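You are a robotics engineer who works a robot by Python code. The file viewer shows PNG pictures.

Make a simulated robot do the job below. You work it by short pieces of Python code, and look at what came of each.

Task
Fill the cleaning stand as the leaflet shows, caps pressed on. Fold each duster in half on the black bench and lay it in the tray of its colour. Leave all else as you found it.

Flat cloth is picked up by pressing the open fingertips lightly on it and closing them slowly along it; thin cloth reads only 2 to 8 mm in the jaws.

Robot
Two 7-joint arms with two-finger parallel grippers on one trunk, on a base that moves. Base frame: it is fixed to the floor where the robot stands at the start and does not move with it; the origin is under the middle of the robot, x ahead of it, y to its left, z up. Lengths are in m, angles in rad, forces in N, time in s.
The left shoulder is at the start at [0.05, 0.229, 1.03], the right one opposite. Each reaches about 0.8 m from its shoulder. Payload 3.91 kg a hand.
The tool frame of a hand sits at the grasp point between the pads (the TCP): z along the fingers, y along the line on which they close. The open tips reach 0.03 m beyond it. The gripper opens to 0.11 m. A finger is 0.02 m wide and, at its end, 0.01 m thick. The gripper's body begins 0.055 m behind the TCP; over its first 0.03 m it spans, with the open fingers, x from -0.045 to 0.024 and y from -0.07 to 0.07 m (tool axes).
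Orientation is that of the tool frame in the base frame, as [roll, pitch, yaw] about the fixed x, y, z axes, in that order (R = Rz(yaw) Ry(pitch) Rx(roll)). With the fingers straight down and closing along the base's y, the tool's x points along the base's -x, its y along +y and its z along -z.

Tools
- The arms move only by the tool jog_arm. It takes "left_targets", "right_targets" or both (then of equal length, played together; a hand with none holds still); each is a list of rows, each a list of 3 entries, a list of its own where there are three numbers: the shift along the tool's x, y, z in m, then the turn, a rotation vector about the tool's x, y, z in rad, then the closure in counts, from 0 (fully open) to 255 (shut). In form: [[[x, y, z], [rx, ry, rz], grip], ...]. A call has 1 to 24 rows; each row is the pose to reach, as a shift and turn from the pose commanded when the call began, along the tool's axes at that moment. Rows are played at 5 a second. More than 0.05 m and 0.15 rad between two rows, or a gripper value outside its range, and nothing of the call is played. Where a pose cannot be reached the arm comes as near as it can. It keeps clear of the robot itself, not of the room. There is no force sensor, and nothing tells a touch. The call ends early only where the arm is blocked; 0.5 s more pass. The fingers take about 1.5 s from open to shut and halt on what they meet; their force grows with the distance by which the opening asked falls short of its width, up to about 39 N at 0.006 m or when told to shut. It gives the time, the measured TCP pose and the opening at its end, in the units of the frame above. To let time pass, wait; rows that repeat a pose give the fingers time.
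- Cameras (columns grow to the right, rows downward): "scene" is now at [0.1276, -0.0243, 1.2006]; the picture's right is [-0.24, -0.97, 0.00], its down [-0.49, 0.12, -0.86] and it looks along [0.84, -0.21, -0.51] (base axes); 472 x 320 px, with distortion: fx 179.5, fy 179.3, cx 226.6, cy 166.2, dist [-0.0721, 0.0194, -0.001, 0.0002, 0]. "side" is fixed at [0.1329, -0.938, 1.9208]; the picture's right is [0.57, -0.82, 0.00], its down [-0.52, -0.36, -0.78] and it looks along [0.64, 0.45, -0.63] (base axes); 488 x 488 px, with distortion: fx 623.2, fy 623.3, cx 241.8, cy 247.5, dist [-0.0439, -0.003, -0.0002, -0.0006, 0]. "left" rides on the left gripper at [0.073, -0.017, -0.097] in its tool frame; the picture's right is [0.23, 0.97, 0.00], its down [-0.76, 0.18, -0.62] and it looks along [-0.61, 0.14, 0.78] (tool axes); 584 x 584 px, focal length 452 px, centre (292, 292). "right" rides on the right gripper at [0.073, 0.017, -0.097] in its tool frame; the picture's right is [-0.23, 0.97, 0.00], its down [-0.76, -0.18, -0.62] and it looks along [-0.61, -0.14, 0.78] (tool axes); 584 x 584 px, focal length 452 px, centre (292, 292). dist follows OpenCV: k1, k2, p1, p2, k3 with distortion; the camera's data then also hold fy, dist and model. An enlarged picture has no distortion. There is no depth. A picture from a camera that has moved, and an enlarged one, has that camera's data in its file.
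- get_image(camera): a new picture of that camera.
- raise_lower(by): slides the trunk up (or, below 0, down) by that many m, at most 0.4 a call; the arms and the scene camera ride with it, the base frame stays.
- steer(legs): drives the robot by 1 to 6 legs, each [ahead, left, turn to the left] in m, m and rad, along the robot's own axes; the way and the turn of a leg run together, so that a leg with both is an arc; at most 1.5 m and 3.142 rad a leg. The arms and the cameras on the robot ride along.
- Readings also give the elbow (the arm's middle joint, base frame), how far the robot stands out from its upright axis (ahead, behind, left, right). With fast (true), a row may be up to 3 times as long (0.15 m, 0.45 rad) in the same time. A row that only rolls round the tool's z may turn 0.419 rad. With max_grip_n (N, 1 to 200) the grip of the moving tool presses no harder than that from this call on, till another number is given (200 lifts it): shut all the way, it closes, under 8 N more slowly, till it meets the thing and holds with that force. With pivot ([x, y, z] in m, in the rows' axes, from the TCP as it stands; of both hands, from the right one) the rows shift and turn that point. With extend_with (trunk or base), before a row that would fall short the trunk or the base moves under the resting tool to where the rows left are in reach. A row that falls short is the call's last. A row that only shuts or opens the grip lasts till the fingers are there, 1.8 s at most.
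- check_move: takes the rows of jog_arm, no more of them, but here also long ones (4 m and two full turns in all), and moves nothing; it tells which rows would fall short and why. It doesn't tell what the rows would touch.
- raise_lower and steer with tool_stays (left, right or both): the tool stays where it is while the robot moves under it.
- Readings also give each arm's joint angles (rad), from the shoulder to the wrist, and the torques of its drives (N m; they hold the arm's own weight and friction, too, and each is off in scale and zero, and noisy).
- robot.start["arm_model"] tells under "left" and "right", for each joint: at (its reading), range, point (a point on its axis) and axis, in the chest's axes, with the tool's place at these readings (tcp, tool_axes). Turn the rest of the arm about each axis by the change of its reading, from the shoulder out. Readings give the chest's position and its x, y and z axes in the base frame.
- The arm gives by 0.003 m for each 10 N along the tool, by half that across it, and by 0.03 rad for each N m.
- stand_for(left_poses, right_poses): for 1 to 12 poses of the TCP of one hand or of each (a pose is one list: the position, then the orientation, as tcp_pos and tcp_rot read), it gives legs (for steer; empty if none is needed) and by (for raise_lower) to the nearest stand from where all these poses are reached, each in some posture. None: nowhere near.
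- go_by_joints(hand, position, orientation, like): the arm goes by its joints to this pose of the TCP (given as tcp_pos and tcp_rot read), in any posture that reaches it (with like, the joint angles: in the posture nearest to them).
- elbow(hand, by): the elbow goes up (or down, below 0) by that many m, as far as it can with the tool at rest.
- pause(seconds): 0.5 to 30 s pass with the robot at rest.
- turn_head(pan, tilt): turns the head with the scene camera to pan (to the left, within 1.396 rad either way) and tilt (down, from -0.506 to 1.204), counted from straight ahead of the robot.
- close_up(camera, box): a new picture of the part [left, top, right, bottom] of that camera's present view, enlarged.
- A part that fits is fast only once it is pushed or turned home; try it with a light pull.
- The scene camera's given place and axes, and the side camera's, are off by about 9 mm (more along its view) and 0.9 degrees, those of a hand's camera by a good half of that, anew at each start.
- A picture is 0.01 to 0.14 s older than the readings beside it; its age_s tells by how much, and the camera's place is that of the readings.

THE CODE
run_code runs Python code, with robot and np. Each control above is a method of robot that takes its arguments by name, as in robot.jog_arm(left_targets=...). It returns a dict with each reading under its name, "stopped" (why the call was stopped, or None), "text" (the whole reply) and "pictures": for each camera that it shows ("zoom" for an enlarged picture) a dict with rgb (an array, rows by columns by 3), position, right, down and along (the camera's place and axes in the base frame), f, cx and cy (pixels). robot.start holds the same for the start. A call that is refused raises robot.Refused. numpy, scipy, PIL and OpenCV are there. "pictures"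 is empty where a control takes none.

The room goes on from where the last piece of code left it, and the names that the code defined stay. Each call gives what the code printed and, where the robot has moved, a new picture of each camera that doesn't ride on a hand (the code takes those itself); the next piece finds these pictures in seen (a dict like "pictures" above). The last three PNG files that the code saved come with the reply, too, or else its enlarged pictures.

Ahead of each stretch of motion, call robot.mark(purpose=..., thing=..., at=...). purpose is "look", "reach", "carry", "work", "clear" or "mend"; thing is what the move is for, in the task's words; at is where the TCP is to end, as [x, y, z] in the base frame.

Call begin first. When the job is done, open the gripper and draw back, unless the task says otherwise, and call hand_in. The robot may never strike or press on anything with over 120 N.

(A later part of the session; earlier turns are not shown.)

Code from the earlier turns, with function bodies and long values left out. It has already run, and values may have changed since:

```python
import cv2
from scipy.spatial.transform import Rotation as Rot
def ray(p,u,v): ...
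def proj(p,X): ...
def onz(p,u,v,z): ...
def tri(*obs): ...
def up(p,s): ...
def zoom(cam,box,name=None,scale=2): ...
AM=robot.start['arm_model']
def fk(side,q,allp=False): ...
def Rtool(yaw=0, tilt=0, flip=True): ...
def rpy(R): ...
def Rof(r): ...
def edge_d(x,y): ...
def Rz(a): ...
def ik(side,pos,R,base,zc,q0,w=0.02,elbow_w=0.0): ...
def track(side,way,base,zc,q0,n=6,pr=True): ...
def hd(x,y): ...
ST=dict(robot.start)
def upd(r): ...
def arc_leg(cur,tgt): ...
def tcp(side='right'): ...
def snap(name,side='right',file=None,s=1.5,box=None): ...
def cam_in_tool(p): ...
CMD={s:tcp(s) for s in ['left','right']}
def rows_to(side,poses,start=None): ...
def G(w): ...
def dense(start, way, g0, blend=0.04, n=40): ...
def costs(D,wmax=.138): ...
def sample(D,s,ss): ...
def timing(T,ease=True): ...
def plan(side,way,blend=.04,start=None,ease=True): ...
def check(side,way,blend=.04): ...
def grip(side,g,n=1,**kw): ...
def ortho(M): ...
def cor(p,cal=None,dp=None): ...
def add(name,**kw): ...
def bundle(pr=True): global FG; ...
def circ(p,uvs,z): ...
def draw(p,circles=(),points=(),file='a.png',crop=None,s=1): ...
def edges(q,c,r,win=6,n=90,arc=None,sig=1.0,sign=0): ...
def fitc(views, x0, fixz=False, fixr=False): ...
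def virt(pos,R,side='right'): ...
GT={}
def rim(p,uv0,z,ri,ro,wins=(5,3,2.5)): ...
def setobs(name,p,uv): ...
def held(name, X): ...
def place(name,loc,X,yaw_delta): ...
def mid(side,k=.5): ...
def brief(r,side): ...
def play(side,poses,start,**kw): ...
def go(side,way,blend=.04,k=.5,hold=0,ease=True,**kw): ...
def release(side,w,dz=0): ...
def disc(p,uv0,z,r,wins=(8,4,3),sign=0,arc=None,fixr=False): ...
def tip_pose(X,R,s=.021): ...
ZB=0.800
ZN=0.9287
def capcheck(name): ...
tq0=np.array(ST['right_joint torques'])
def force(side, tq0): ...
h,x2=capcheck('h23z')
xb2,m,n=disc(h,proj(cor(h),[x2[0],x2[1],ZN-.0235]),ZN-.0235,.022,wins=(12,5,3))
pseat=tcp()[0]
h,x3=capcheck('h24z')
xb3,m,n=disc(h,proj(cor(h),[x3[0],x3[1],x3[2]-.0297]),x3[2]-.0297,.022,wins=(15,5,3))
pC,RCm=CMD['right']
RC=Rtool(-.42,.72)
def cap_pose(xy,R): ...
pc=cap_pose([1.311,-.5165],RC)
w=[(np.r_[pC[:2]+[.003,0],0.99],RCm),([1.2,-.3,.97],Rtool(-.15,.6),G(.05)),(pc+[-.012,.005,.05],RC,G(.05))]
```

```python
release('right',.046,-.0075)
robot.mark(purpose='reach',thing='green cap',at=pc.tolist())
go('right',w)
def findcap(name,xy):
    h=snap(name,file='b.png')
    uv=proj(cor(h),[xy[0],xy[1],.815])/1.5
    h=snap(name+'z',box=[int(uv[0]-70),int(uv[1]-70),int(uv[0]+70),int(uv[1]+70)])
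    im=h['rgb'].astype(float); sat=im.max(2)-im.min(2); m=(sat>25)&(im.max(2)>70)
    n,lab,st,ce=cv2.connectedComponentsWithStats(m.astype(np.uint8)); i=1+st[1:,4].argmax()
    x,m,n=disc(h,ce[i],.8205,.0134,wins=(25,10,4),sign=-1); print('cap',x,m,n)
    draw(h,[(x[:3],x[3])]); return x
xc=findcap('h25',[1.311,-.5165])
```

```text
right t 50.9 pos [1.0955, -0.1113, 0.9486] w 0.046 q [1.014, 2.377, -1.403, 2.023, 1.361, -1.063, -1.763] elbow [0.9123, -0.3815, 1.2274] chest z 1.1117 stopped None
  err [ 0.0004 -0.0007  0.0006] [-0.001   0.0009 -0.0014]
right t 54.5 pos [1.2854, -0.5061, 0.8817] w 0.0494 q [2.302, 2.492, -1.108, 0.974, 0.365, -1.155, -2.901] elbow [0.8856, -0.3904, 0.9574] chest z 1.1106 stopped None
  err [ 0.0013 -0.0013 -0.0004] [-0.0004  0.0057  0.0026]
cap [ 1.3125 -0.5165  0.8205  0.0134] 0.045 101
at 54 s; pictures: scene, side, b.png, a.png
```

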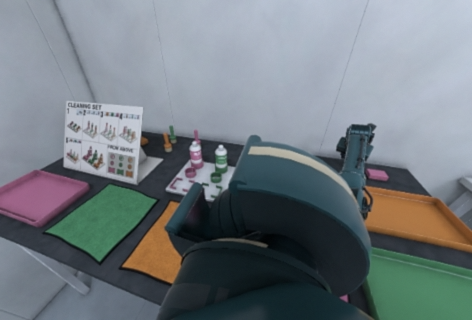

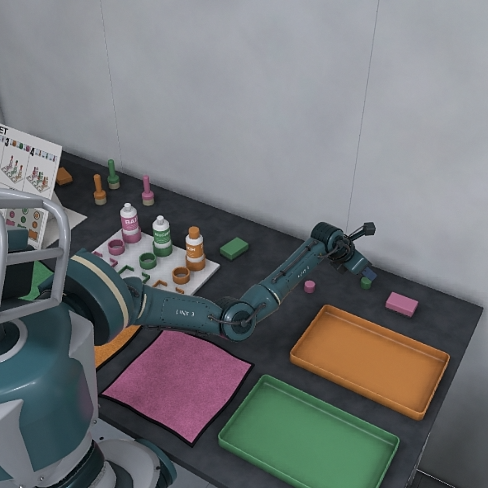

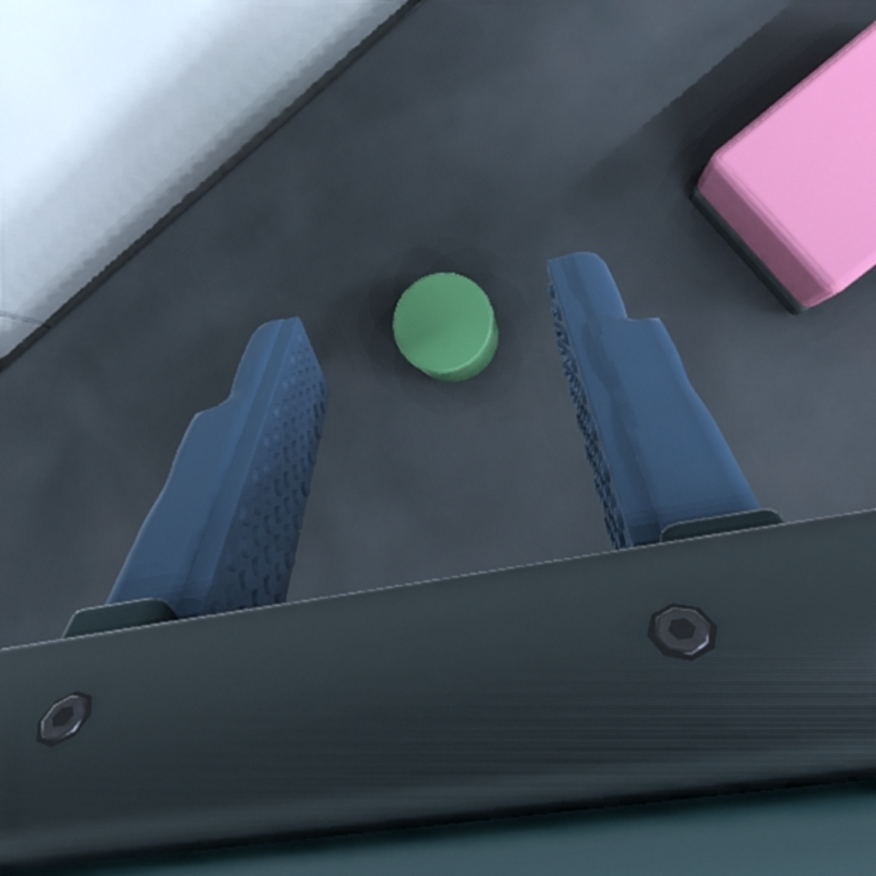

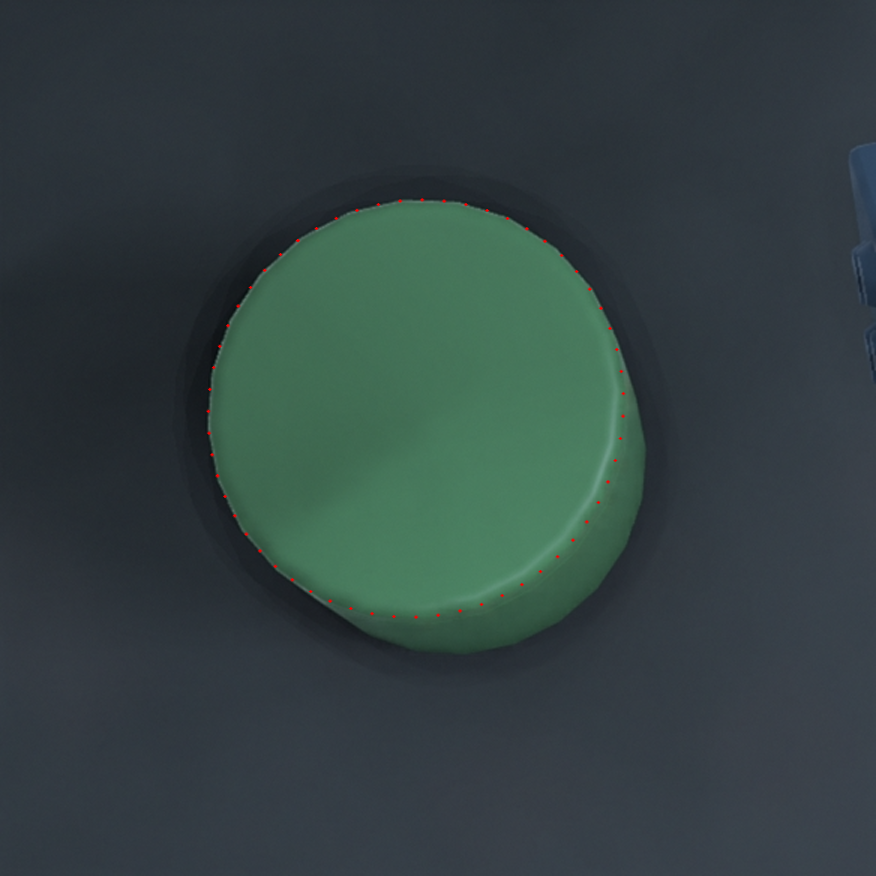

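```python
def base_now():
    c=ST['chest position']; a=ST['chest axes'][0]; return [c[0],c[1],np.arctan2(a[1],a[0])],c[2]
def manifold(side,pos,R,q0,base=None,zc=None,n=14):
    if base is None: base,zc=base_now()
    B=Rz(base[2]); p=B.T@(np.array(pos)-[base[0],base[1],zc]); Rr=B.T@R
    def f(q):
        T,RR=fk(side,q); return np.r_[T-p,Rot.from_matrix(RR.T@Rr).as_rotvec()*.3]
    def J(q): return np.array([(f(q+1e-6*e)-f(q))/1e-6 for e in np.eye(7)]).T
    def fix(q):
        for _ in range(30): q=q-np.linalg.pinv(J(q),1e-4)@f(q)*.7
        return q
    q=fix(np.array(q0,float)); out=[]
    for sg in (1,-1):
        qq=q.copy(); d=np.linalg.svd(J(qq))[2][-1]*sg; L=[]
        for i in range(n):
            nn=np.linalg.svd(J(qq))[2][-1]; d=nn*np.sign(nn@d); qq=fix(qq+d*.3); L.append(qq)
        out=(L[::-1]+[q]) if sg==1 else out+L
    lim=np.array(AM[side]['range'])
    for qq in out:
        ok=((qq>lim[:,0])&(qq<lim[:,1])).all()
        print(qq.round(2),(B@fk(side,qq,True)[2][3]+[base[0],base[1],zc]).round(2),'' if ok else 'X','<-' if qq is q else '')
pc=cap_pose(xc[:2],RC)
manifold('right',pc,RC,ST['right_joint angles'],n=10)
b,zc=base_now()
track('right',[('grip',pc,RC),('up',pc+[-.02,.02,.08],RC),('a',[1.2,-.3,.97],Rtool(-.15,.72)),('b',[1.15,-.15,.99],Rtool(0,.72)),('c',[1.085,-.003,.99],Rtool(.2,.72)),('d',[1.085,-.003,.935],Rtool(.2,.72))],b,zc,ST['right_joint angles']);
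```

```text
[ 1.36  2.21 -2.65  0.77  2.39 -0.27 -2.69] [ 0.94 -0.38  1.13] X 
[ 1.41  2.25 -2.55  0.77  2.14 -0.31 -2.57] [ 0.93 -0.39  1.12]  
[ 1.47  2.3  -2.44  0.77  1.9  -0.37 -2.49] [ 0.92 -0.4   1.12]  
[ 1.54  2.35 -2.3   0.77  1.67 -0.45 -2.44] [ 0.91 -0.41  1.1 ]  
[ 1.64  2.41 -2.15  0.77  1.46 -0.54 -2.45] [ 0.91 -0.42  1.08]  
[ 1.74  2.45 -1.99  0.77  1.26 -0.63 -2.48] [ 0.9  -0.43  1.06]  
[ 1.86  2.48 -1.82  0.77  1.07 -0.72 -2.54] [ 0.89 -0.43  1.04]  
[ 1.98  2.5  -1.65  0.77  0.89 -0.8  -2.62] [ 0.89 -0.42  1.02]  
[ 2.1   2.5  -1.48  0.77  0.71 -0.87 -2.72] [ 0.89 -0.41  0.99]  
[ 2.22  2.48 -1.31  0.77  0.53 -0.93 -2.82] [ 0.89 -0.4   0.97]  
[ 2.33  2.45 -1.14  0.77  0.35 -0.97 -2.93] [ 0.89 -0.38  0.96]  <-
[ 2.45  2.4  -0.97  0.77  0.17 -1.   -3.05] [ 0.9  -0.35  0.95] X 
[ 2.55  2.34 -0.8   0.77 -0.   -1.01 -3.16] [ 0.91 -0.33  0.95] X 
[ 2.64  2.26 -0.62  0.77 -0.18 -1.   -3.28] [ 0.92 -0.31  0.95] X 
[ 2.72  2.18 -0.45  0.77 -0.36 -0.97 -3.39] [ 0.93 -0.29  0.96] X 
[ 2.78  2.09 -0.26  0.77 -0.53 -0.93 -3.5 ] [ 0.95 -0.27  0.98] X 
[ 2.82  2.01 -0.06  0.77 -0.7  -0.87 -3.6 ] [ 0.96 -0.26  0.99] X 
[ 2.81  1.92  0.16  0.77 -0.85 -0.81 -3.68] [ 0.96 -0.26  1.01] X 
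[ 2.75  1.86  0.39  0.77 -0.98 -0.76 -3.74] [ 0.97 -0.26  1.03] X 
[ 2.64  1.81  0.63  0.77 -1.09 -0.71 -3.79] [ 0.97 -0.26  1.04] X 
[ 2.5   1.78  0.87  0.77 -1.18 -0.67 -3.82] [ 0.97 -0.26  1.06] X 
grip [ 2.33  2.45 -1.14  0.77  0.35 -0.97 -2.93] err 0.0000 elbow [ 0.89 -0.38  0.96]
up [ 2.3   2.5  -1.1   1.1   0.35 -1.26 -2.86] err 0.0000 elbow [ 0.88 -0.39  0.96]
a [ 2.63  2.54 -1.33  1.8   0.27 -1.74 -2.85] err 0.0000 elbow [ 0.87 -0.33  0.9 ]
b [ 2.76  2.44 -1.69  2.    0.25 -1.92 -2.62] err 0.0000 elbow [ 0.89 -0.29  0.9 ]
c [ 2.93  2.29 -2.17  2.05  0.28 -1.98 -2.37] err 0.0000 elbow [ 0.92 -0.23  0.92]
d [ 2.87  2.42 -2.21  2.04  0.22 -1.84 -2.34] err 0.0000 elbow [ 0.89 -0.25  0.89]
at 54 s; pictures: none, as the robot has not moved
```

```python
r=upd(robot.elbow(hand='right',by=0.16)); brief(r,'right')
go('right',[(pc+[-.002,0,.025],RC,G(.048)),(pc,RC,G(.044),.015)],k=.7)
r=grip('right',255)
GT['cap']=tcp()
h=snap('h26z',box=[190,130,390,330])
xc,m,n=disc(h,proj(cor(h),[xc[0],xc[1],.8205]),.8205,.0134,wins=(30,10,4)); print(xc,m,n)
draw(h,[(xc[:3],xc[3])]);
b,zc=base_now()
track('right',[('up',pc+[-.01,.02,.08],RC),('a',[1.28,-.25,.99],Rtool(-.15,.72)),('b',[1.2,-.03,.995],Rtool(0.1,.72)),('c',[1.085,-.003,.99],Rtool(.1,.72)),('d',[1.085,-.003,.935],Rtool(.1,.72))],b,zc,ST['right_joint angles']);
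```

```text
right t 55.4 pos [1.2842, -0.506, 0.8836] w 0.0494 q [2.065, 2.559, -1.365, 0.977, 0.658, -1.052, -2.693] elbow [0.8723, -0.4298, 0.9949] chest z 1.1088 stopped None
  !! ['right hand out of reach, approached as far as the arm can: row 1']
right t 56.8 pos [1.2978, -0.5103, 0.831] w 0.0448 q [2.14, 2.496, -1.422, 0.775, 0.651, -0.89, -2.749] elbow [0.8845, -0.4068, 0.9847] chest z 1.1089 stopped None
  err [ 0.0002 -0.0004 -0.0011] [ 0.0006 -0.0035  0.0017]
right t 57.6 pos [1.2977, -0.5104, 0.8311] w 0.0258 q [2.14, 2.496, -1.422, 0.775, 0.651, -0.892, -2.749] elbow [0.8845, -0.4068, 0.9847] chest z 1.1089 stopped None
[ 1.3114 -0.5164  0.8205  0.0134] 0.033 102
up [ 2.03  2.54 -1.34  1.03  0.66 -1.12 -2.65] err 0.0000 elbow [ 0.88 -0.43  1.01]
a [ 2.04  2.32 -1.44  1.43  0.67 -1.44 -2.42] err 0.0000 elbow [ 0.92 -0.38  1.02]
b [ 2.1   2.04 -1.73  1.64  0.71 -1.55 -2.11] err 0.0000 elbow [ 0.96 -0.31  1.04]
c [ 2.1   2.03 -1.82  2.02  0.72 -1.79 -1.79] err 0.0000 elbow [ 0.96 -0.3   1.04]
d [ 2.07  2.07 -1.97  2.02  0.66 -1.65 -1.69] err 0.0000 elbow [ 0.96 -0.31  1.04]
at 58 s; pictures: scene, side, a.png
```

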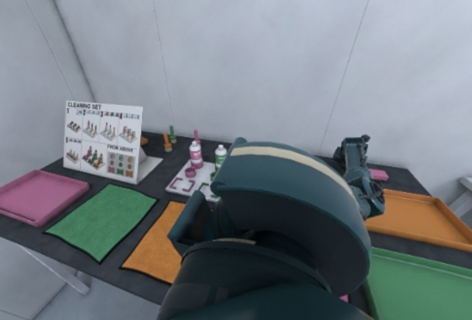

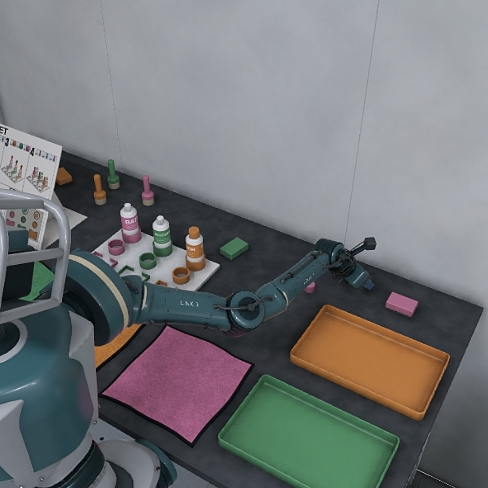

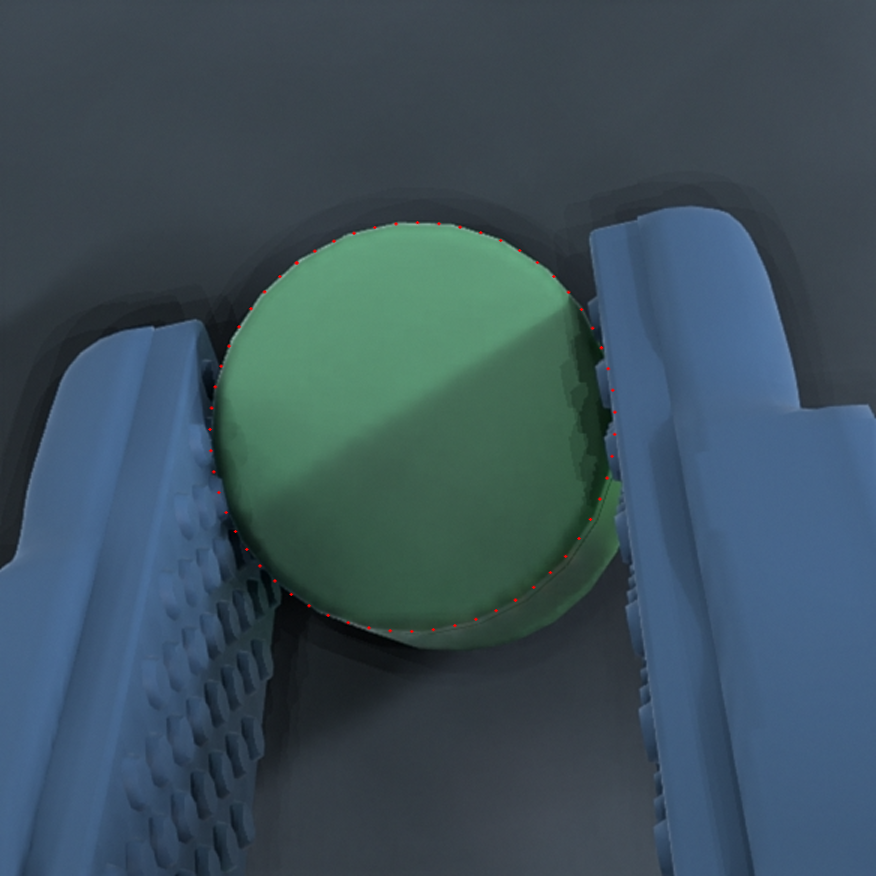

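```python
capb=held('cap',[xc[0],xc[1],ZB]); captop=held('cap',xc[:3])
tgt=np.array([1.0992,-0.0007,ZN+.006])
p1,R1=place('cap',capb,tgt,.52)
p0=tcp()[0]
w1=[(p0+[0.003,.012,.06],RC),([1.30,-.27,.99],Rtool(-.15,.72))]
w2=[([1.21,-.04,.995],Rtool(0.1,.72)),(p1+[0,0,.022],R1),(p1,R1,None,.02)]
t=check('right',w1+w2)
if 'every' in t:
    robot.mark(purpose='carry',thing='green cap',at=(p1-[0,0,.021]).tolist())
    go('right',w1)
    b,zc=base_now(); track('right',[('w',)+tuple(x[:2]) for x in w2],b,zc,ST['right_joint angles']);
```

```text
17 every row is in reach
right t 59.7 pos [1.3007, -0.2691, 0.9911] w 0.0258 q [2.028, 2.297, -1.408, 1.312, 0.674, -1.386, -2.498] elbow [0.9259, -0.3769, 1.0264] chest z 1.1086 stopped None
  err [0.0007 0.0009 0.0011] [-0.0034  0.0005 -0.003 ]
w [ 2.1   2.05 -1.71  1.62  0.72 -1.53 -2.15] err 0.0000 elbow [ 0.96 -0.31  1.04]
w [ 2.1   2.03 -1.83  2.03  0.72 -1.78 -1.78] err 0.0000 elbow [ 0.96 -0.3   1.04]
w [ 2.09  2.05 -1.89  2.03  0.7  -1.73 -1.74] err 0.0000 elbow [ 0.96 -0.31  1.04]
at 60 s; pictures: scene, side
```

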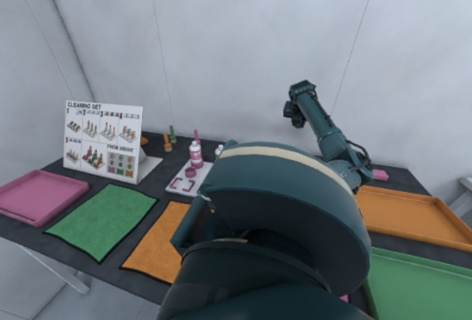

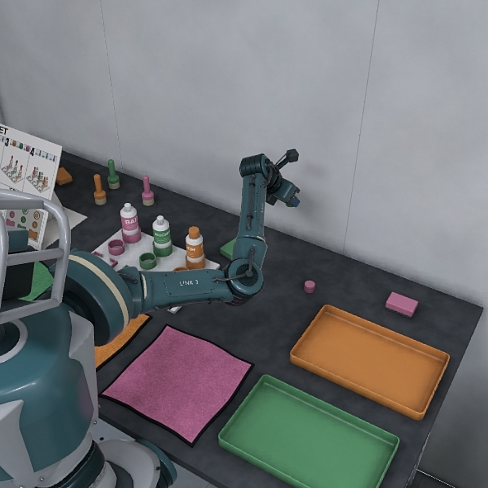

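```python
r=upd(robot.elbow(hand='right',by=0.17)); brief(r,'right')
t=check('right',w2+[(p1-[0,0,.03],R1)])
if 'every' in t:
    go('right',w2,blend=[.06,.02],k=.7)
    h,x1=capcheck('h27z')
    xb,m,n=disc(h,proj(cor(h),[tgt[0],tgt[1],ZN-.0235]),ZN-.0235,.022,wins=(20,8,3),fixr=True); print('bottle',xb,m,n)
    draw(h,[(x1[:3],x1[3]),(xb[:3],.022)]);
```

```text
right t 61.6 pos [1.3003, -0.2684, 0.9892] w 0.0258 q [1.117, 2.342, -1.599, 1.311, 1.358, -0.833, -2.126] elbow [0.9201, -0.3838, 1.1998] chest z 1.1123 stopped None
11 every row is in reach
right t 64.1 pos [1.0823, -0.0034, 0.9668] w 0.0258 q [0.888, 2.079, -1.166, 2.037, 1.012, -1.304, -1.375] elbow [0.9594, -0.3003, 1.1998] chest z 1.1094 stopped None
  err [-0.0021 -0.0011  0.001 ] [ 0.0028  0.0023 -0.0004]
cap [ 1.0971 -0.0018  0.9562  0.0134] 0.044 115 expected [ 1.0971 -0.0018  0.9562]
bottle [ 1.0987 -0.0014  0.9052  0.022 ] 0.107 54
at 64 s; pictures: scene, side, a.png
```

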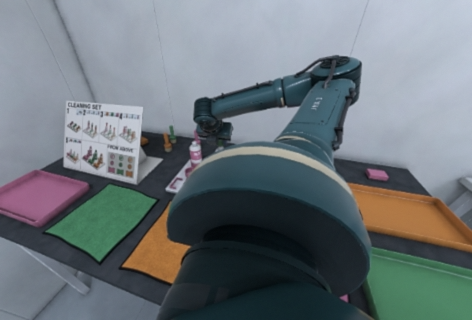

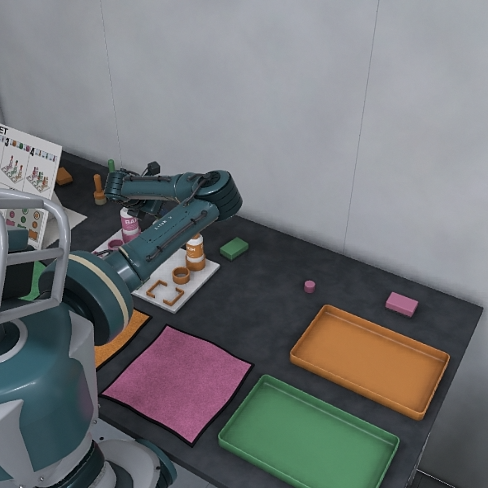

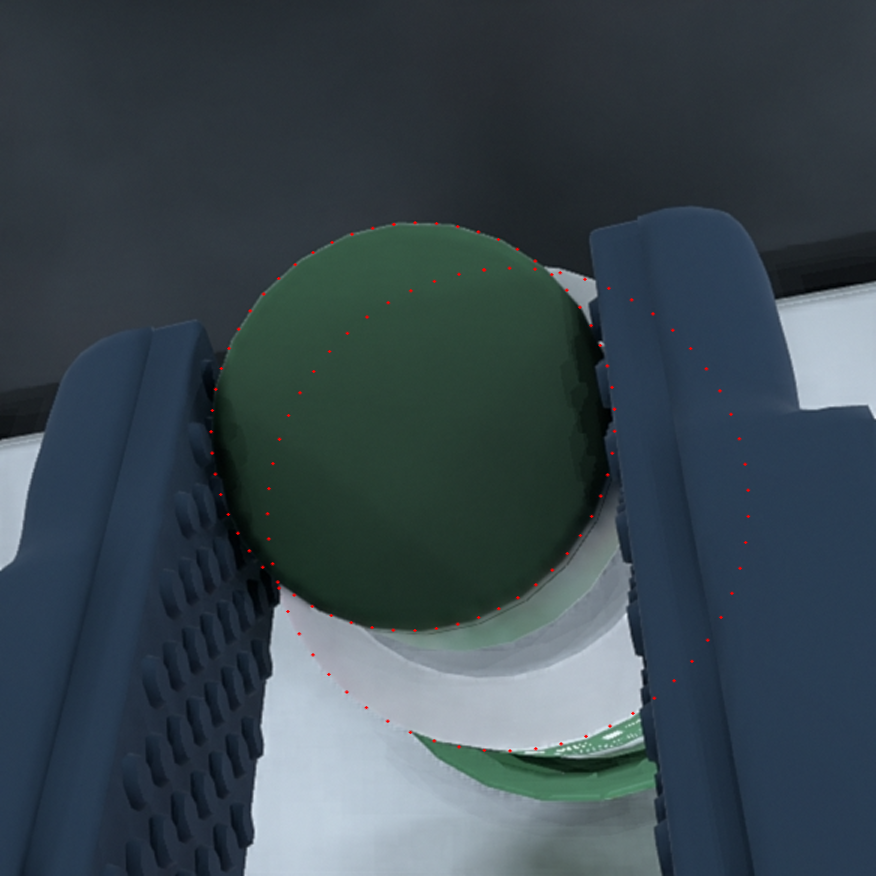

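```python
def presscap(name,thing):
    global pseat
    d=xb[:2]-x1[:2]; print('offset',d)
    pC,RCm=CMD['right']
    robot.mark(purpose='work',thing=thing,at=(pC+[d[0],d[1],-.021]).tolist())
    tq0=np.array(ST['right_joint torques'])
    go('right',[(pC+[d[0],d[1],-.004],RCm,None,.004),(pC+[d[0],d[1],-.019],RCm,None,.006),(pC+[d[0],d[1],-.0285],RCm,None,.0035)],blend=.001,k=0,hold=1)
    print('F',force('right',tq0)); pseat=tcp()[0]
    h,x2=capcheck(name)
    xb2,m,n=disc(h,proj(cor(h),[x2[0],x2[1],x2[2]-.0297]),x2[2]-.0297,.022,wins=(12,5,3)); print('bottle',xb2,m,n)
    draw(h,[(x2[:3],x2[3]),(xb2[:3],xb2[3])],file='b.png'); return x2
def pullcap(name):
    pC,RCm=CMD['right']
    go('right',[(np.r_[pC[:2],pseat[2]+.007],RCm,None,.006)],k=0)
    h,x3=capcheck(name)
    xb3,m,n=disc(h,proj(cor(h),[x3[0],x3[1],x3[2]-.0297]),x3[2]-.0297,.022,wins=(15,5,3)); print('bottle',xb3,m,n)
    draw(h,[(x3[:3],x3[3]),(xb3[:3],xb3[3])])
x2=presscap('h28z','green cap')
if x2[2]<0.9375: pullcap('h29z')
```

```text
offset [0.0016 0.0004]
right t 65.9 pos [1.0846, -0.0025, 0.9456] w 0.0258 q [0.866, 2.051, -1.22, 2.026, 0.955, -1.258, -1.316] elbow [0.9613, -0.2967, 1.1937] chest z 1.1093 stopped None
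  err [-0.0014 -0.0006  0.0083] [ 0.0054 -0.0095 -0.002 ]
F [  3.1  -0.3 -15. ]
cap [ 1.0996 -0.0009  0.9352  0.0134] 0.061 110 expected [ 1.0995 -0.0009  0.9352]
bottle [ 1.0999 -0.0012  0.9055  0.0223] 0.066 59
right t 67.0 pos [1.0868, -0.0027, 0.9529] w 0.0258 q [0.867, 2.065, -1.194, 2.025, 0.99, -1.269, -1.349] elbow [0.9598, -0.2973, 1.1984] chest z 1.1098 stopped None
  err [ 0.0008 -0.0008  0.0003] [ 0.0026  0.0043 -0.0014]
cap [ 1.1016 -0.0011  0.9422  0.0134] 0.064 114 expected [ 1.1016 -0.0011  0.9422]
bottle [ 1.1016 -0.0014  0.9125  0.0222] 0.091 62
at 67 s; pictures: scene, side, b.png, a.png
```

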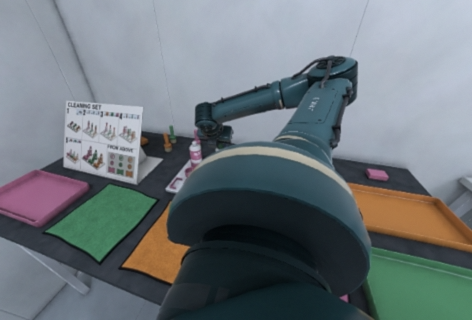

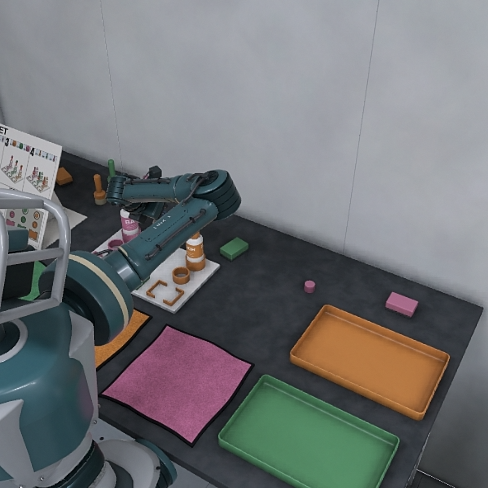

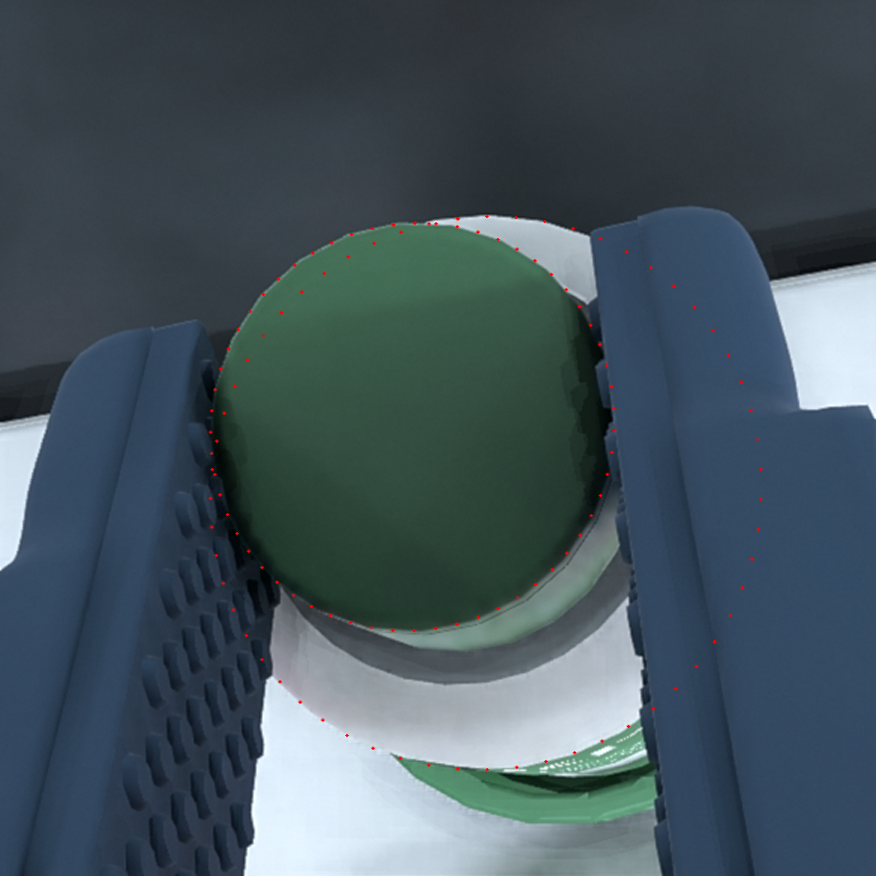

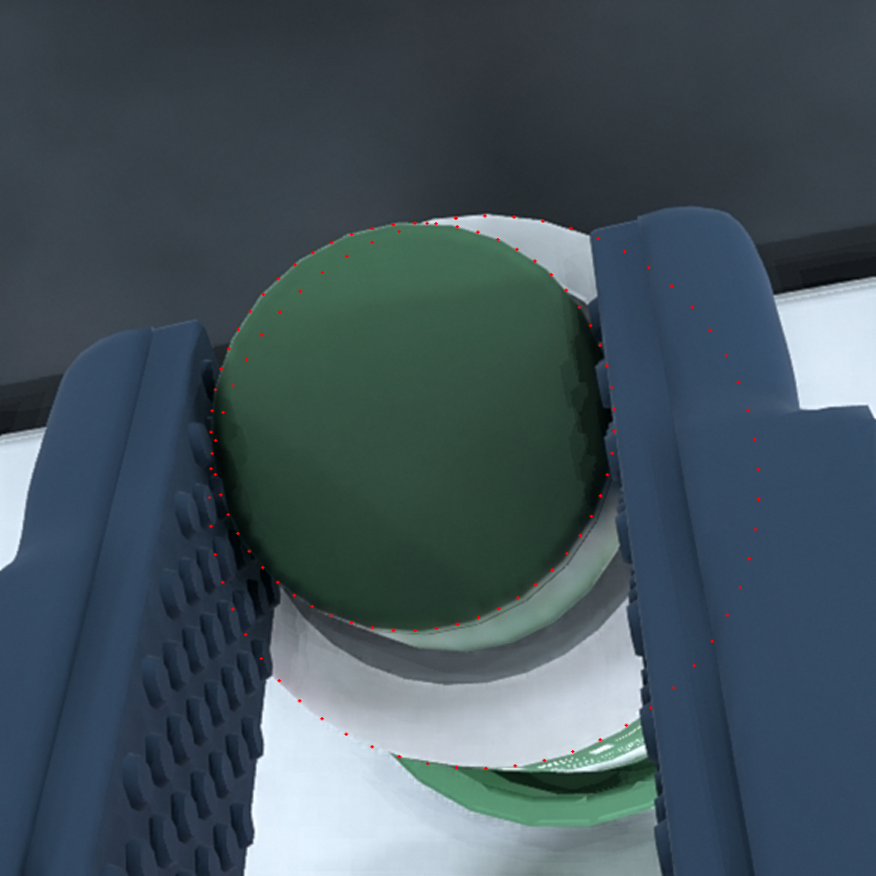

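```python
pC,RCm=CMD['right']
RC=Rtool(-.3,.25)
pc=cap_pose([1.2125,-.403],RC); print(pc)
w=[(np.r_[pC[:2]+[.003,0],0.99],RCm),([1.21,-.17,.985],Rtool(-.1,.35),G(.05)),(pc+[-.006,.005,.05],RC,G(.05))]
wb=[(pc,RC),(pc+[0,.02,.08],RC),([1.2,-.15,.99],Rtool(0,.25)),([1.088,.11,.99],Rtool(.1,.25)),([1.088,.11,.935],Rtool(.1,.25))]
t=check('right',w+wb)
def sim(side,way,every=3,blend=.04):
    b,zc=base_now(); q=np.array(ST[side+'_joint angles']); P=plan(side,way,blend)
    for i,(p,R,g) in enumerate(P):
        q,e,J=ik(side,p,R,b,zc,q)
        if i%every==0 or i==len(P)-1: print(p.round(3),q.round(2),'elb',J[3].round(2),'wr',J[5].round(2),'ERR %.3f'%e if e>.001 else '')
sim('right',w+wb)
```

```text
[ 1.2074 -0.4014  0.8345]
24 every row is in reach
[ 1.089 -0.003  0.98 ] [ 0.88  2.1  -1.13  2.01  1.05 -1.31 -1.42] elb [ 0.95 -0.3   1.21] wr [ 0.96 -0.02  1.12] 
[ 1.168 -0.111  0.987] [ 1.03  2.28 -1.31  1.72  1.43 -1.18 -1.88] elb [ 0.93 -0.36  1.21] wr [ 1.08 -0.11  1.16] 
[ 1.208 -0.233  0.957] [ 1.19  2.38 -1.53  1.47  1.61 -1.17 -2.2 ] elb [ 0.91 -0.4   1.19] wr [ 1.15 -0.22  1.14] 
[ 1.203 -0.359  0.901] [ 1.35  2.53 -1.76  1.35  1.64 -1.1  -2.39] elb [ 0.88 -0.45  1.16] wr [ 1.15 -0.35  1.08] 
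[ 1.207 -0.379  0.903] [ 1.37  2.53 -1.76  1.28  1.66 -1.13 -2.45] elb [ 0.88 -0.45  1.15] wr [ 1.16 -0.37  1.09] 
[ 1.203 -0.254  0.956] [ 1.22  2.4  -1.54  1.42  1.68 -1.23 -2.32] elb [ 0.91 -0.41  1.18] wr [ 1.16 -0.25  1.14] 
[ 1.188 -0.122  0.99 ] [ 1.09  2.19 -1.29  1.44  1.66 -1.34 -2.21] elb [ 0.94 -0.35  1.19] wr [ 1.14 -0.12  1.17] 
[1.134 0.004 0.99 ] [ 1.    1.94 -1.04  1.48  1.54 -1.48 -1.95] elb [ 0.97 -0.28  1.17] wr [1.09 0.   1.17] 
[1.088 0.11  0.958] [ 0.99  1.6  -0.9   1.38  1.33 -1.59 -1.83] elb [ 0.98 -0.19  1.12] wr [1.04 0.11 1.14] 
[1.088 0.11  0.935] [ 0.95  1.6  -0.94  1.38  1.35 -1.52 -1.81] elb [ 0.98 -0.19  1.12] wr [1.04 0.11 1.12]
at 67 s; pictures: scene, side
```

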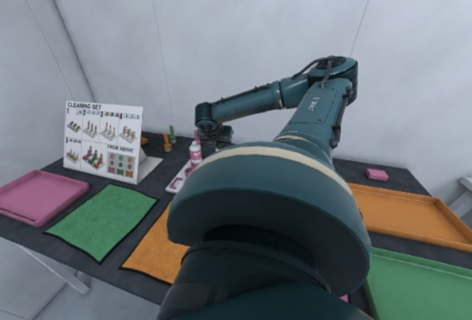

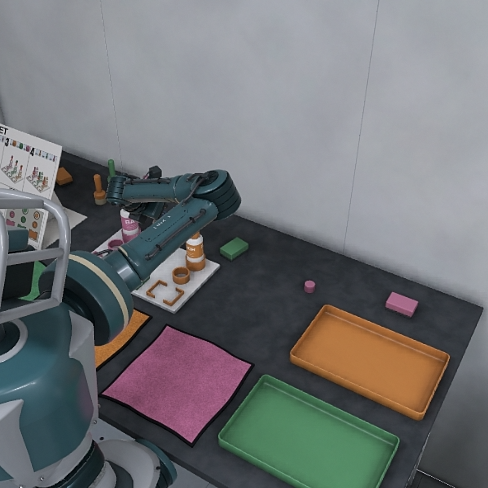

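```python
RC=Rtool(-.4,.15)
pc=cap_pose([1.2125,-.403],RC); print(pc)
w=[(np.r_[pC[:2]+[.003,0],0.992],RCm),([1.21,-.17,.985],Rtool(-.15,.28),G(.05)),(pc+[-.004,.005,.045],RC,G(.05))]
release('right',.046,-.0075)
robot.mark(purpose='reach',thing='pink cap',at=pc.tolist())
go('right',w)
h=snap('h30',file='b.png')
uv=proj(cor(h),[1.2125,-.403,.815])/1.5
h=snap('h30z',box=[int(uv[0]-70),int(uv[1]-70),int(uv[0]+70),int(uv[1]+70)])
xc,m,n=disc(h,proj(cor(h),[1.2125,-.403,.8205]),.8205,.0134,wins=(25,10,4)); print('cap',xc,m,n)
draw(h,[(xc[:3],xc[3]),(xc[:3]-[0,0,.0205],xc[3])]);
```

```text
[ 1.2096 -0.4018  0.8342]
right t 67.9 pos [1.0863, -0.0024, 0.9476] w 0.046 q [0.862, 2.058, -1.208, 2.023, 0.976, -1.258, -1.333] elbow [0.9593, -0.2954, 1.2011] chest z 1.1099 stopped None
  err [ 0.0003 -0.0005  0.0025] [ 0.0027  0.0033 -0.0014]
right t 70.8 pos [1.2061, -0.3979, 0.8773] w 0.0507 q [1.415, 2.475, -1.84, 1.127, 1.754, -1.18, -2.475] elbow [0.8943, -0.437, 1.1406] chest z 1.112 stopped None
  err [ 0.0005 -0.0011 -0.0019] [ 0.0037 -0.0005  0.0055]
cap [ 1.213  -0.4033  0.8205  0.0132] 0.057 98
at 71 s; pictures: scene, side, b.png, a.png
```

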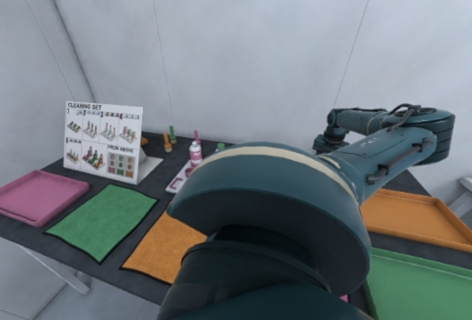

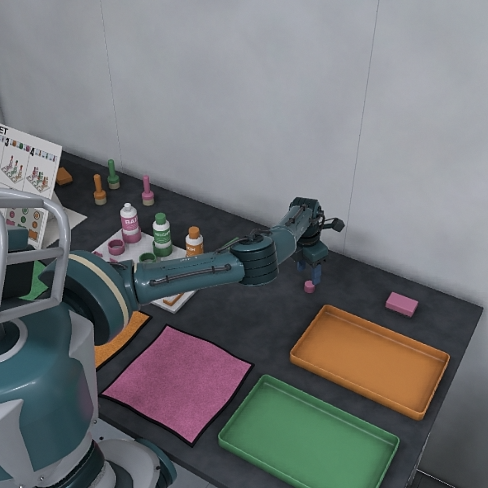

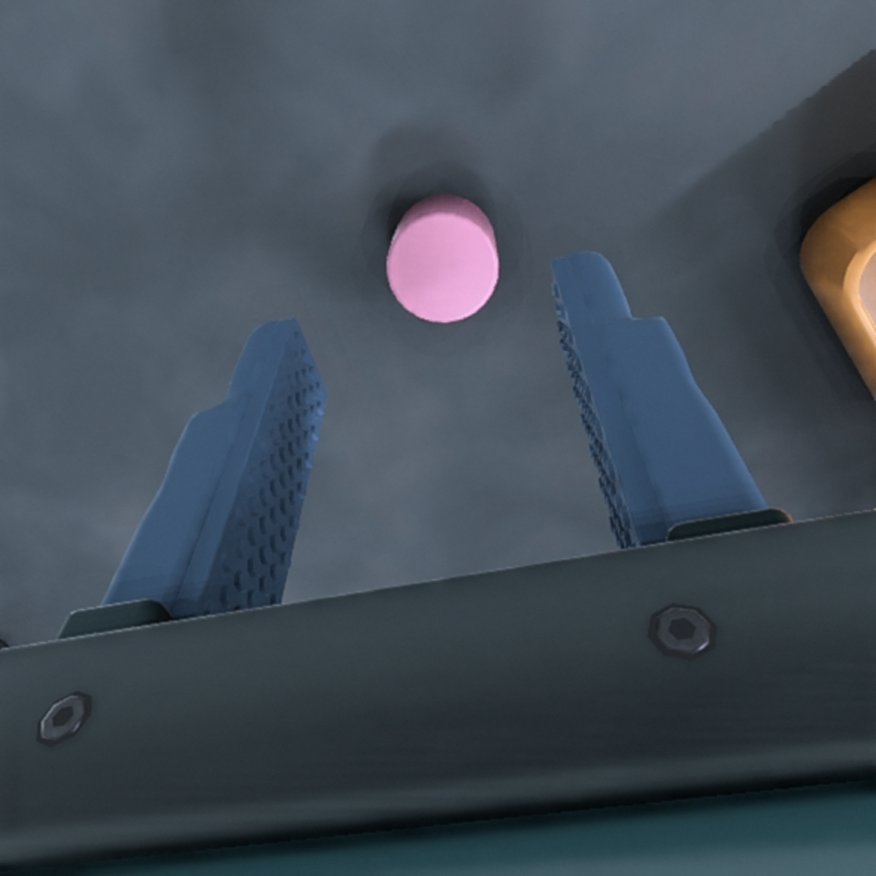

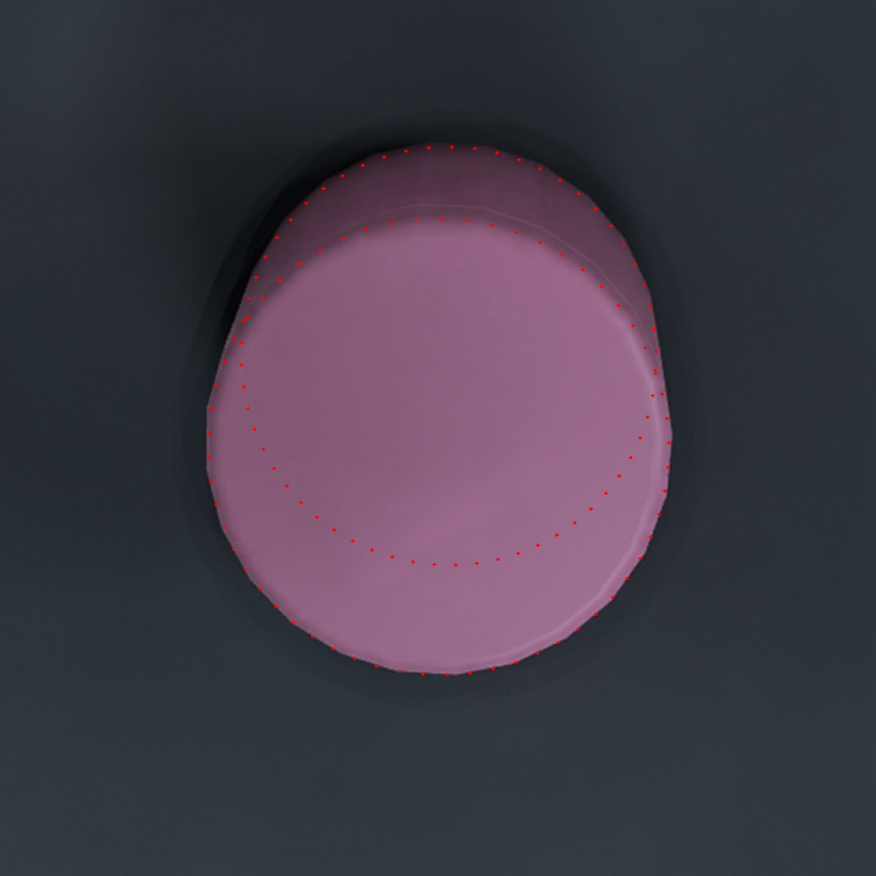

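```python
pc=cap_pose(xc[:2],RC)
go('right',[(pc+[0,0,.02],RC,G(.047)),(pc,RC,G(.044),.015)],k=.6)
r=grip('right',255)
GT['cap']=tcp()
h=snap('h31z',box=[190,130,390,330])
xc,m,n=disc(h,proj(cor(h),[xc[0],xc[1],.8205]),.8205,.0133,wins=(20,8,4)); print(xc,m,n)
draw(h,[(xc[:3],xc[3]),(xc[:3]-[0,0,.0205],xc[3])],file='b.png');
assert .023<ST['right_width']<.028
capb=held('cap',[xc[0],xc[1],ZB]); captop=held('cap',xc[:3])
tgt=np.array([1.0925,0.110,ZN+.006])
p1,R1=place('cap',capb,tgt,.45)
p0=tcp()[0]
w=[(p0+[0.003,.012,.07],RC),([1.2,-.2,.99],Rtool(-.2,.15)),(p1+[0.01,-.01,.026],R1),(p1,R1,None,.02)]
t=check('right',w+[(p1-[0,0,.03],R1)])
if 'every' in t:
    robot.mark(purpose='carry',thing='pink cap',at=(p1-[0,0,.021]).tolist())
    go('right',w,blend=[.04,.08,.02])
    h,x1=capcheck('h32z')
    xb,m,n=disc(h,proj(cor(h),[tgt[0],tgt[1],ZN-.0235]),ZN-.0235,.022,wins=(20,8,3),fixr=True); print('bottle',xb,m,n)
    draw(h,[(x1[:3],x1[3]),(xb[:3],.022),(xb[:3]+[0,0,.0083],.016)]);
```

```text
right t 71.6 pos [1.2113, -0.4014, 0.8361] w 0.0443 q [1.522, 2.436, -1.941, 1.051, 1.719, -1.122, -2.492] elbow [0.9025, -0.4295, 1.1167] chest z 1.112 stopped None
  err [0.0012 0.0007 0.0019] [ 0.0005 -0.0002 -0.0049]
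right t 72.3 pos [1.2113, -0.4009, 0.8359] w 0.0257 q [1.522, 2.436, -1.941, 1.052, 1.719, -1.122, -2.492] elbow [0.9025, -0.4295, 1.1167] chest z 1.112 stopped None
[ 1.2134 -0.4017  0.8205  0.0138] 0.081 101
16 every row is in reach
right t 75.7 pos [1.0891, 0.1101, 0.9698] w 0.0257 q [0.845, 1.552, -0.672, 1.278, 1.363, -1.691, -1.848] elbow [0.9778, -0.1778, 1.1104] chest z 1.111 stopped None
  err [-0.0011  0.0003 -0.0008] [-0.0022  0.0009 -0.0013]
cap [1.0914 0.1103 0.9544 0.0138] 0.076 96 expected [1.0914 0.1103 0.9544]
bottle [1.0936 0.1106 0.9052 0.022 ] 0.099 44
at 76 s; pictures: scene, side, b.png, a.png
```

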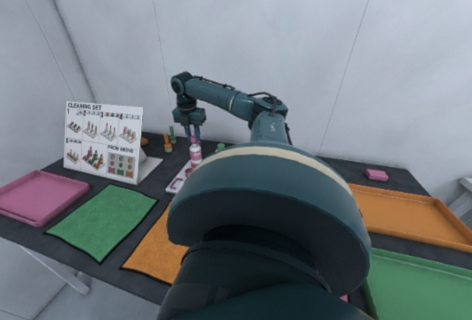

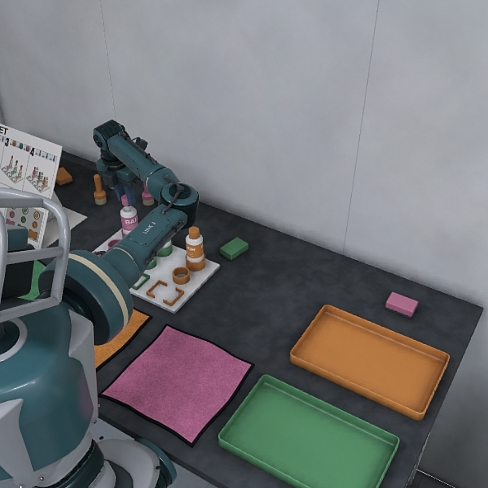

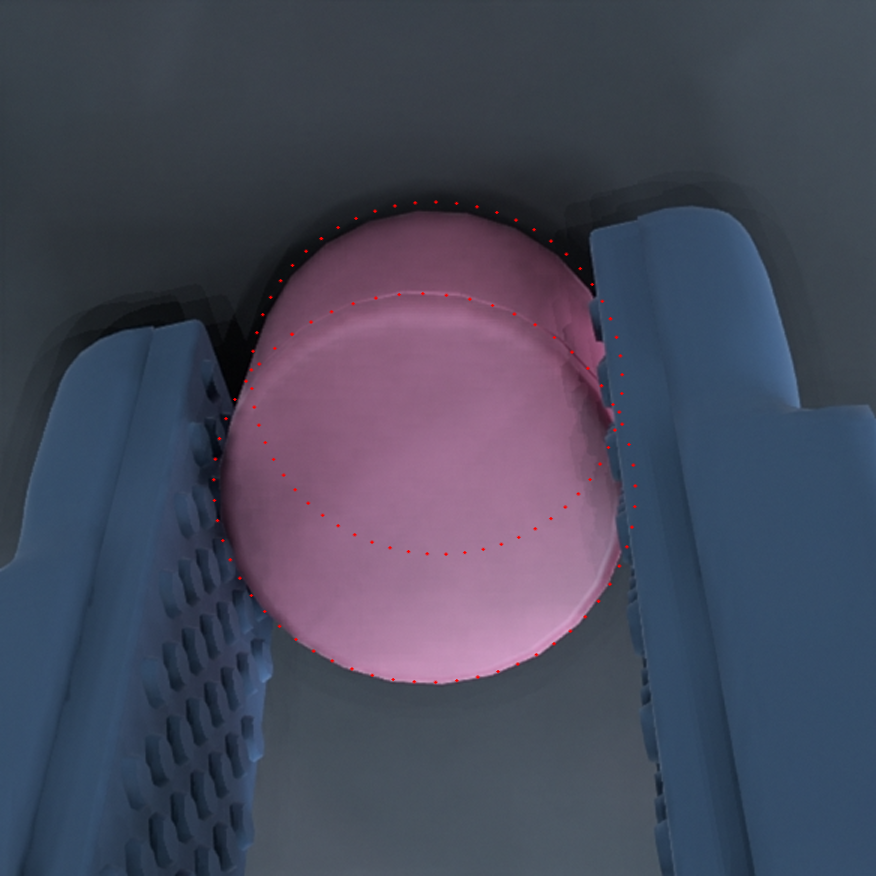

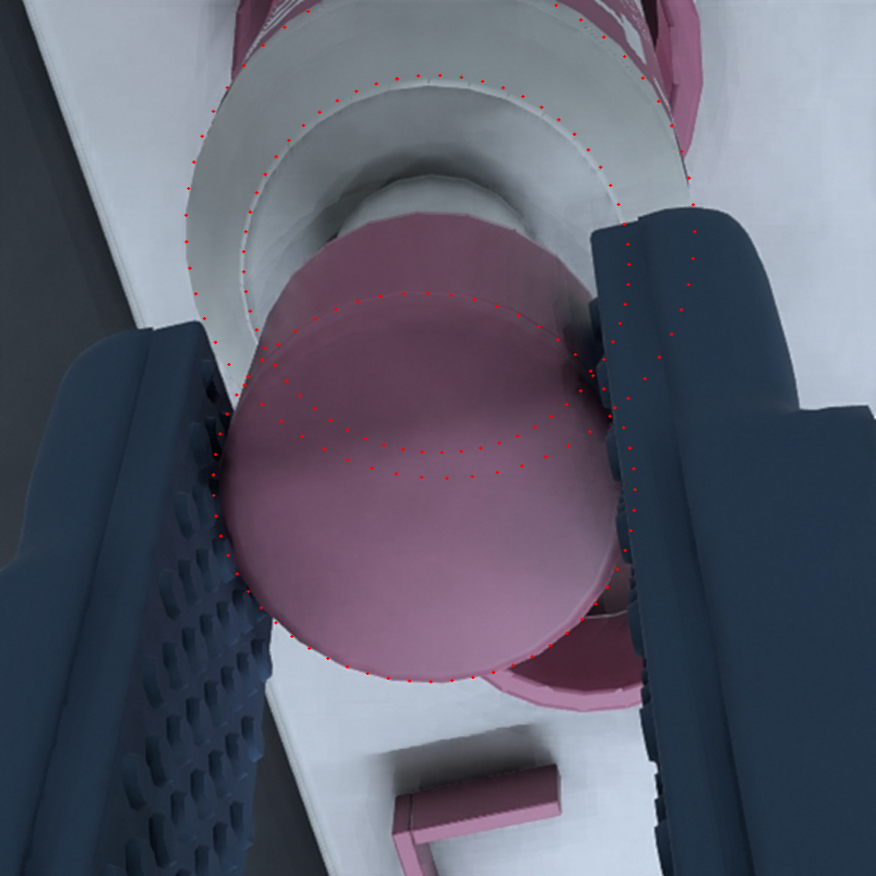

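```python
xa,m,n=fitc([(h,[(437,212),(380,221),(330,243),(500,223),(550,255),(280,292)])],[1.091,.11,x1[2]-.0205,.0134],fixz=True,fixr=True); print('cap foot',xa,m)
xs,m,n=fitc([(h,[(435,83),(330,113),(270,180),(248,260),(530,110),(600,175)])],[1.093,.11,ZN-.0152,.0158],fixz=True,fixr=True); print('shoulder',xs,m)
xn,m,n=fitc([(h,[(432,176),(385,187),(345,222),(485,188),(520,222)])],[1.093,.11,ZN-.0152,.0088],fixz=True,fixr=True); print('neck foot',xn,m)
x1[:2]=xa[:2]; xb[:2]=(xs[:2]+xn[:2]+xb[:2])/3
x2=presscap('h33z','pink cap')
if x2[2]<0.9375: pullcap('h34z')
zoom('scene',[160,115,230,185],'c.png');
```

```text
cap foot [1.091  0.1105 0.9339 0.0134] 0.048
shoulder [1.0932 0.1106 0.9135 0.0158] 0.046
neck foot [1.0929 0.1109 0.9135 0.0088] 0.012
offset [0.0022 0.0002]
right t 77.6 pos [1.0915, 0.1097, 0.9476] w 0.0257 q [0.792, 1.567, -0.71, 1.279, 1.403, -1.6, -1.841] elbow [0.9783, -0.1817, 1.1107] chest z 1.1131 stopped None
  err [-0.0009 -0.0003  0.0055] [0.0069 0.0003 0.    ]
F [  2.2  -2.2 -12.4]
cap [1.0938 0.1101 0.9322 0.0138] 0.066 98 expected [1.0938 0.11   0.9322]
bottle [1.0944 0.1099 0.9025 0.0223] 0.067 58
right t 78.6 pos [1.091, 0.1091, 0.9535] w 0.0257 q [0.806, 1.559, -0.696, 1.271, 1.388, -1.634, -1.852] elbow [0.9786, -0.178, 1.1138] chest z 1.1127 stopped None
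  err [-0.0014 -0.0009 -0.0011] [-0.     0.001 -0.001]
cap [1.0933 0.1093 0.9381 0.0138] 0.062 92 expected [1.0933 0.1093 0.9381]
bottle [1.094  0.1089 0.9084 0.0221] 0.065 62
at 79 s; pictures: scene, side, b.png, a.png, c.png
```

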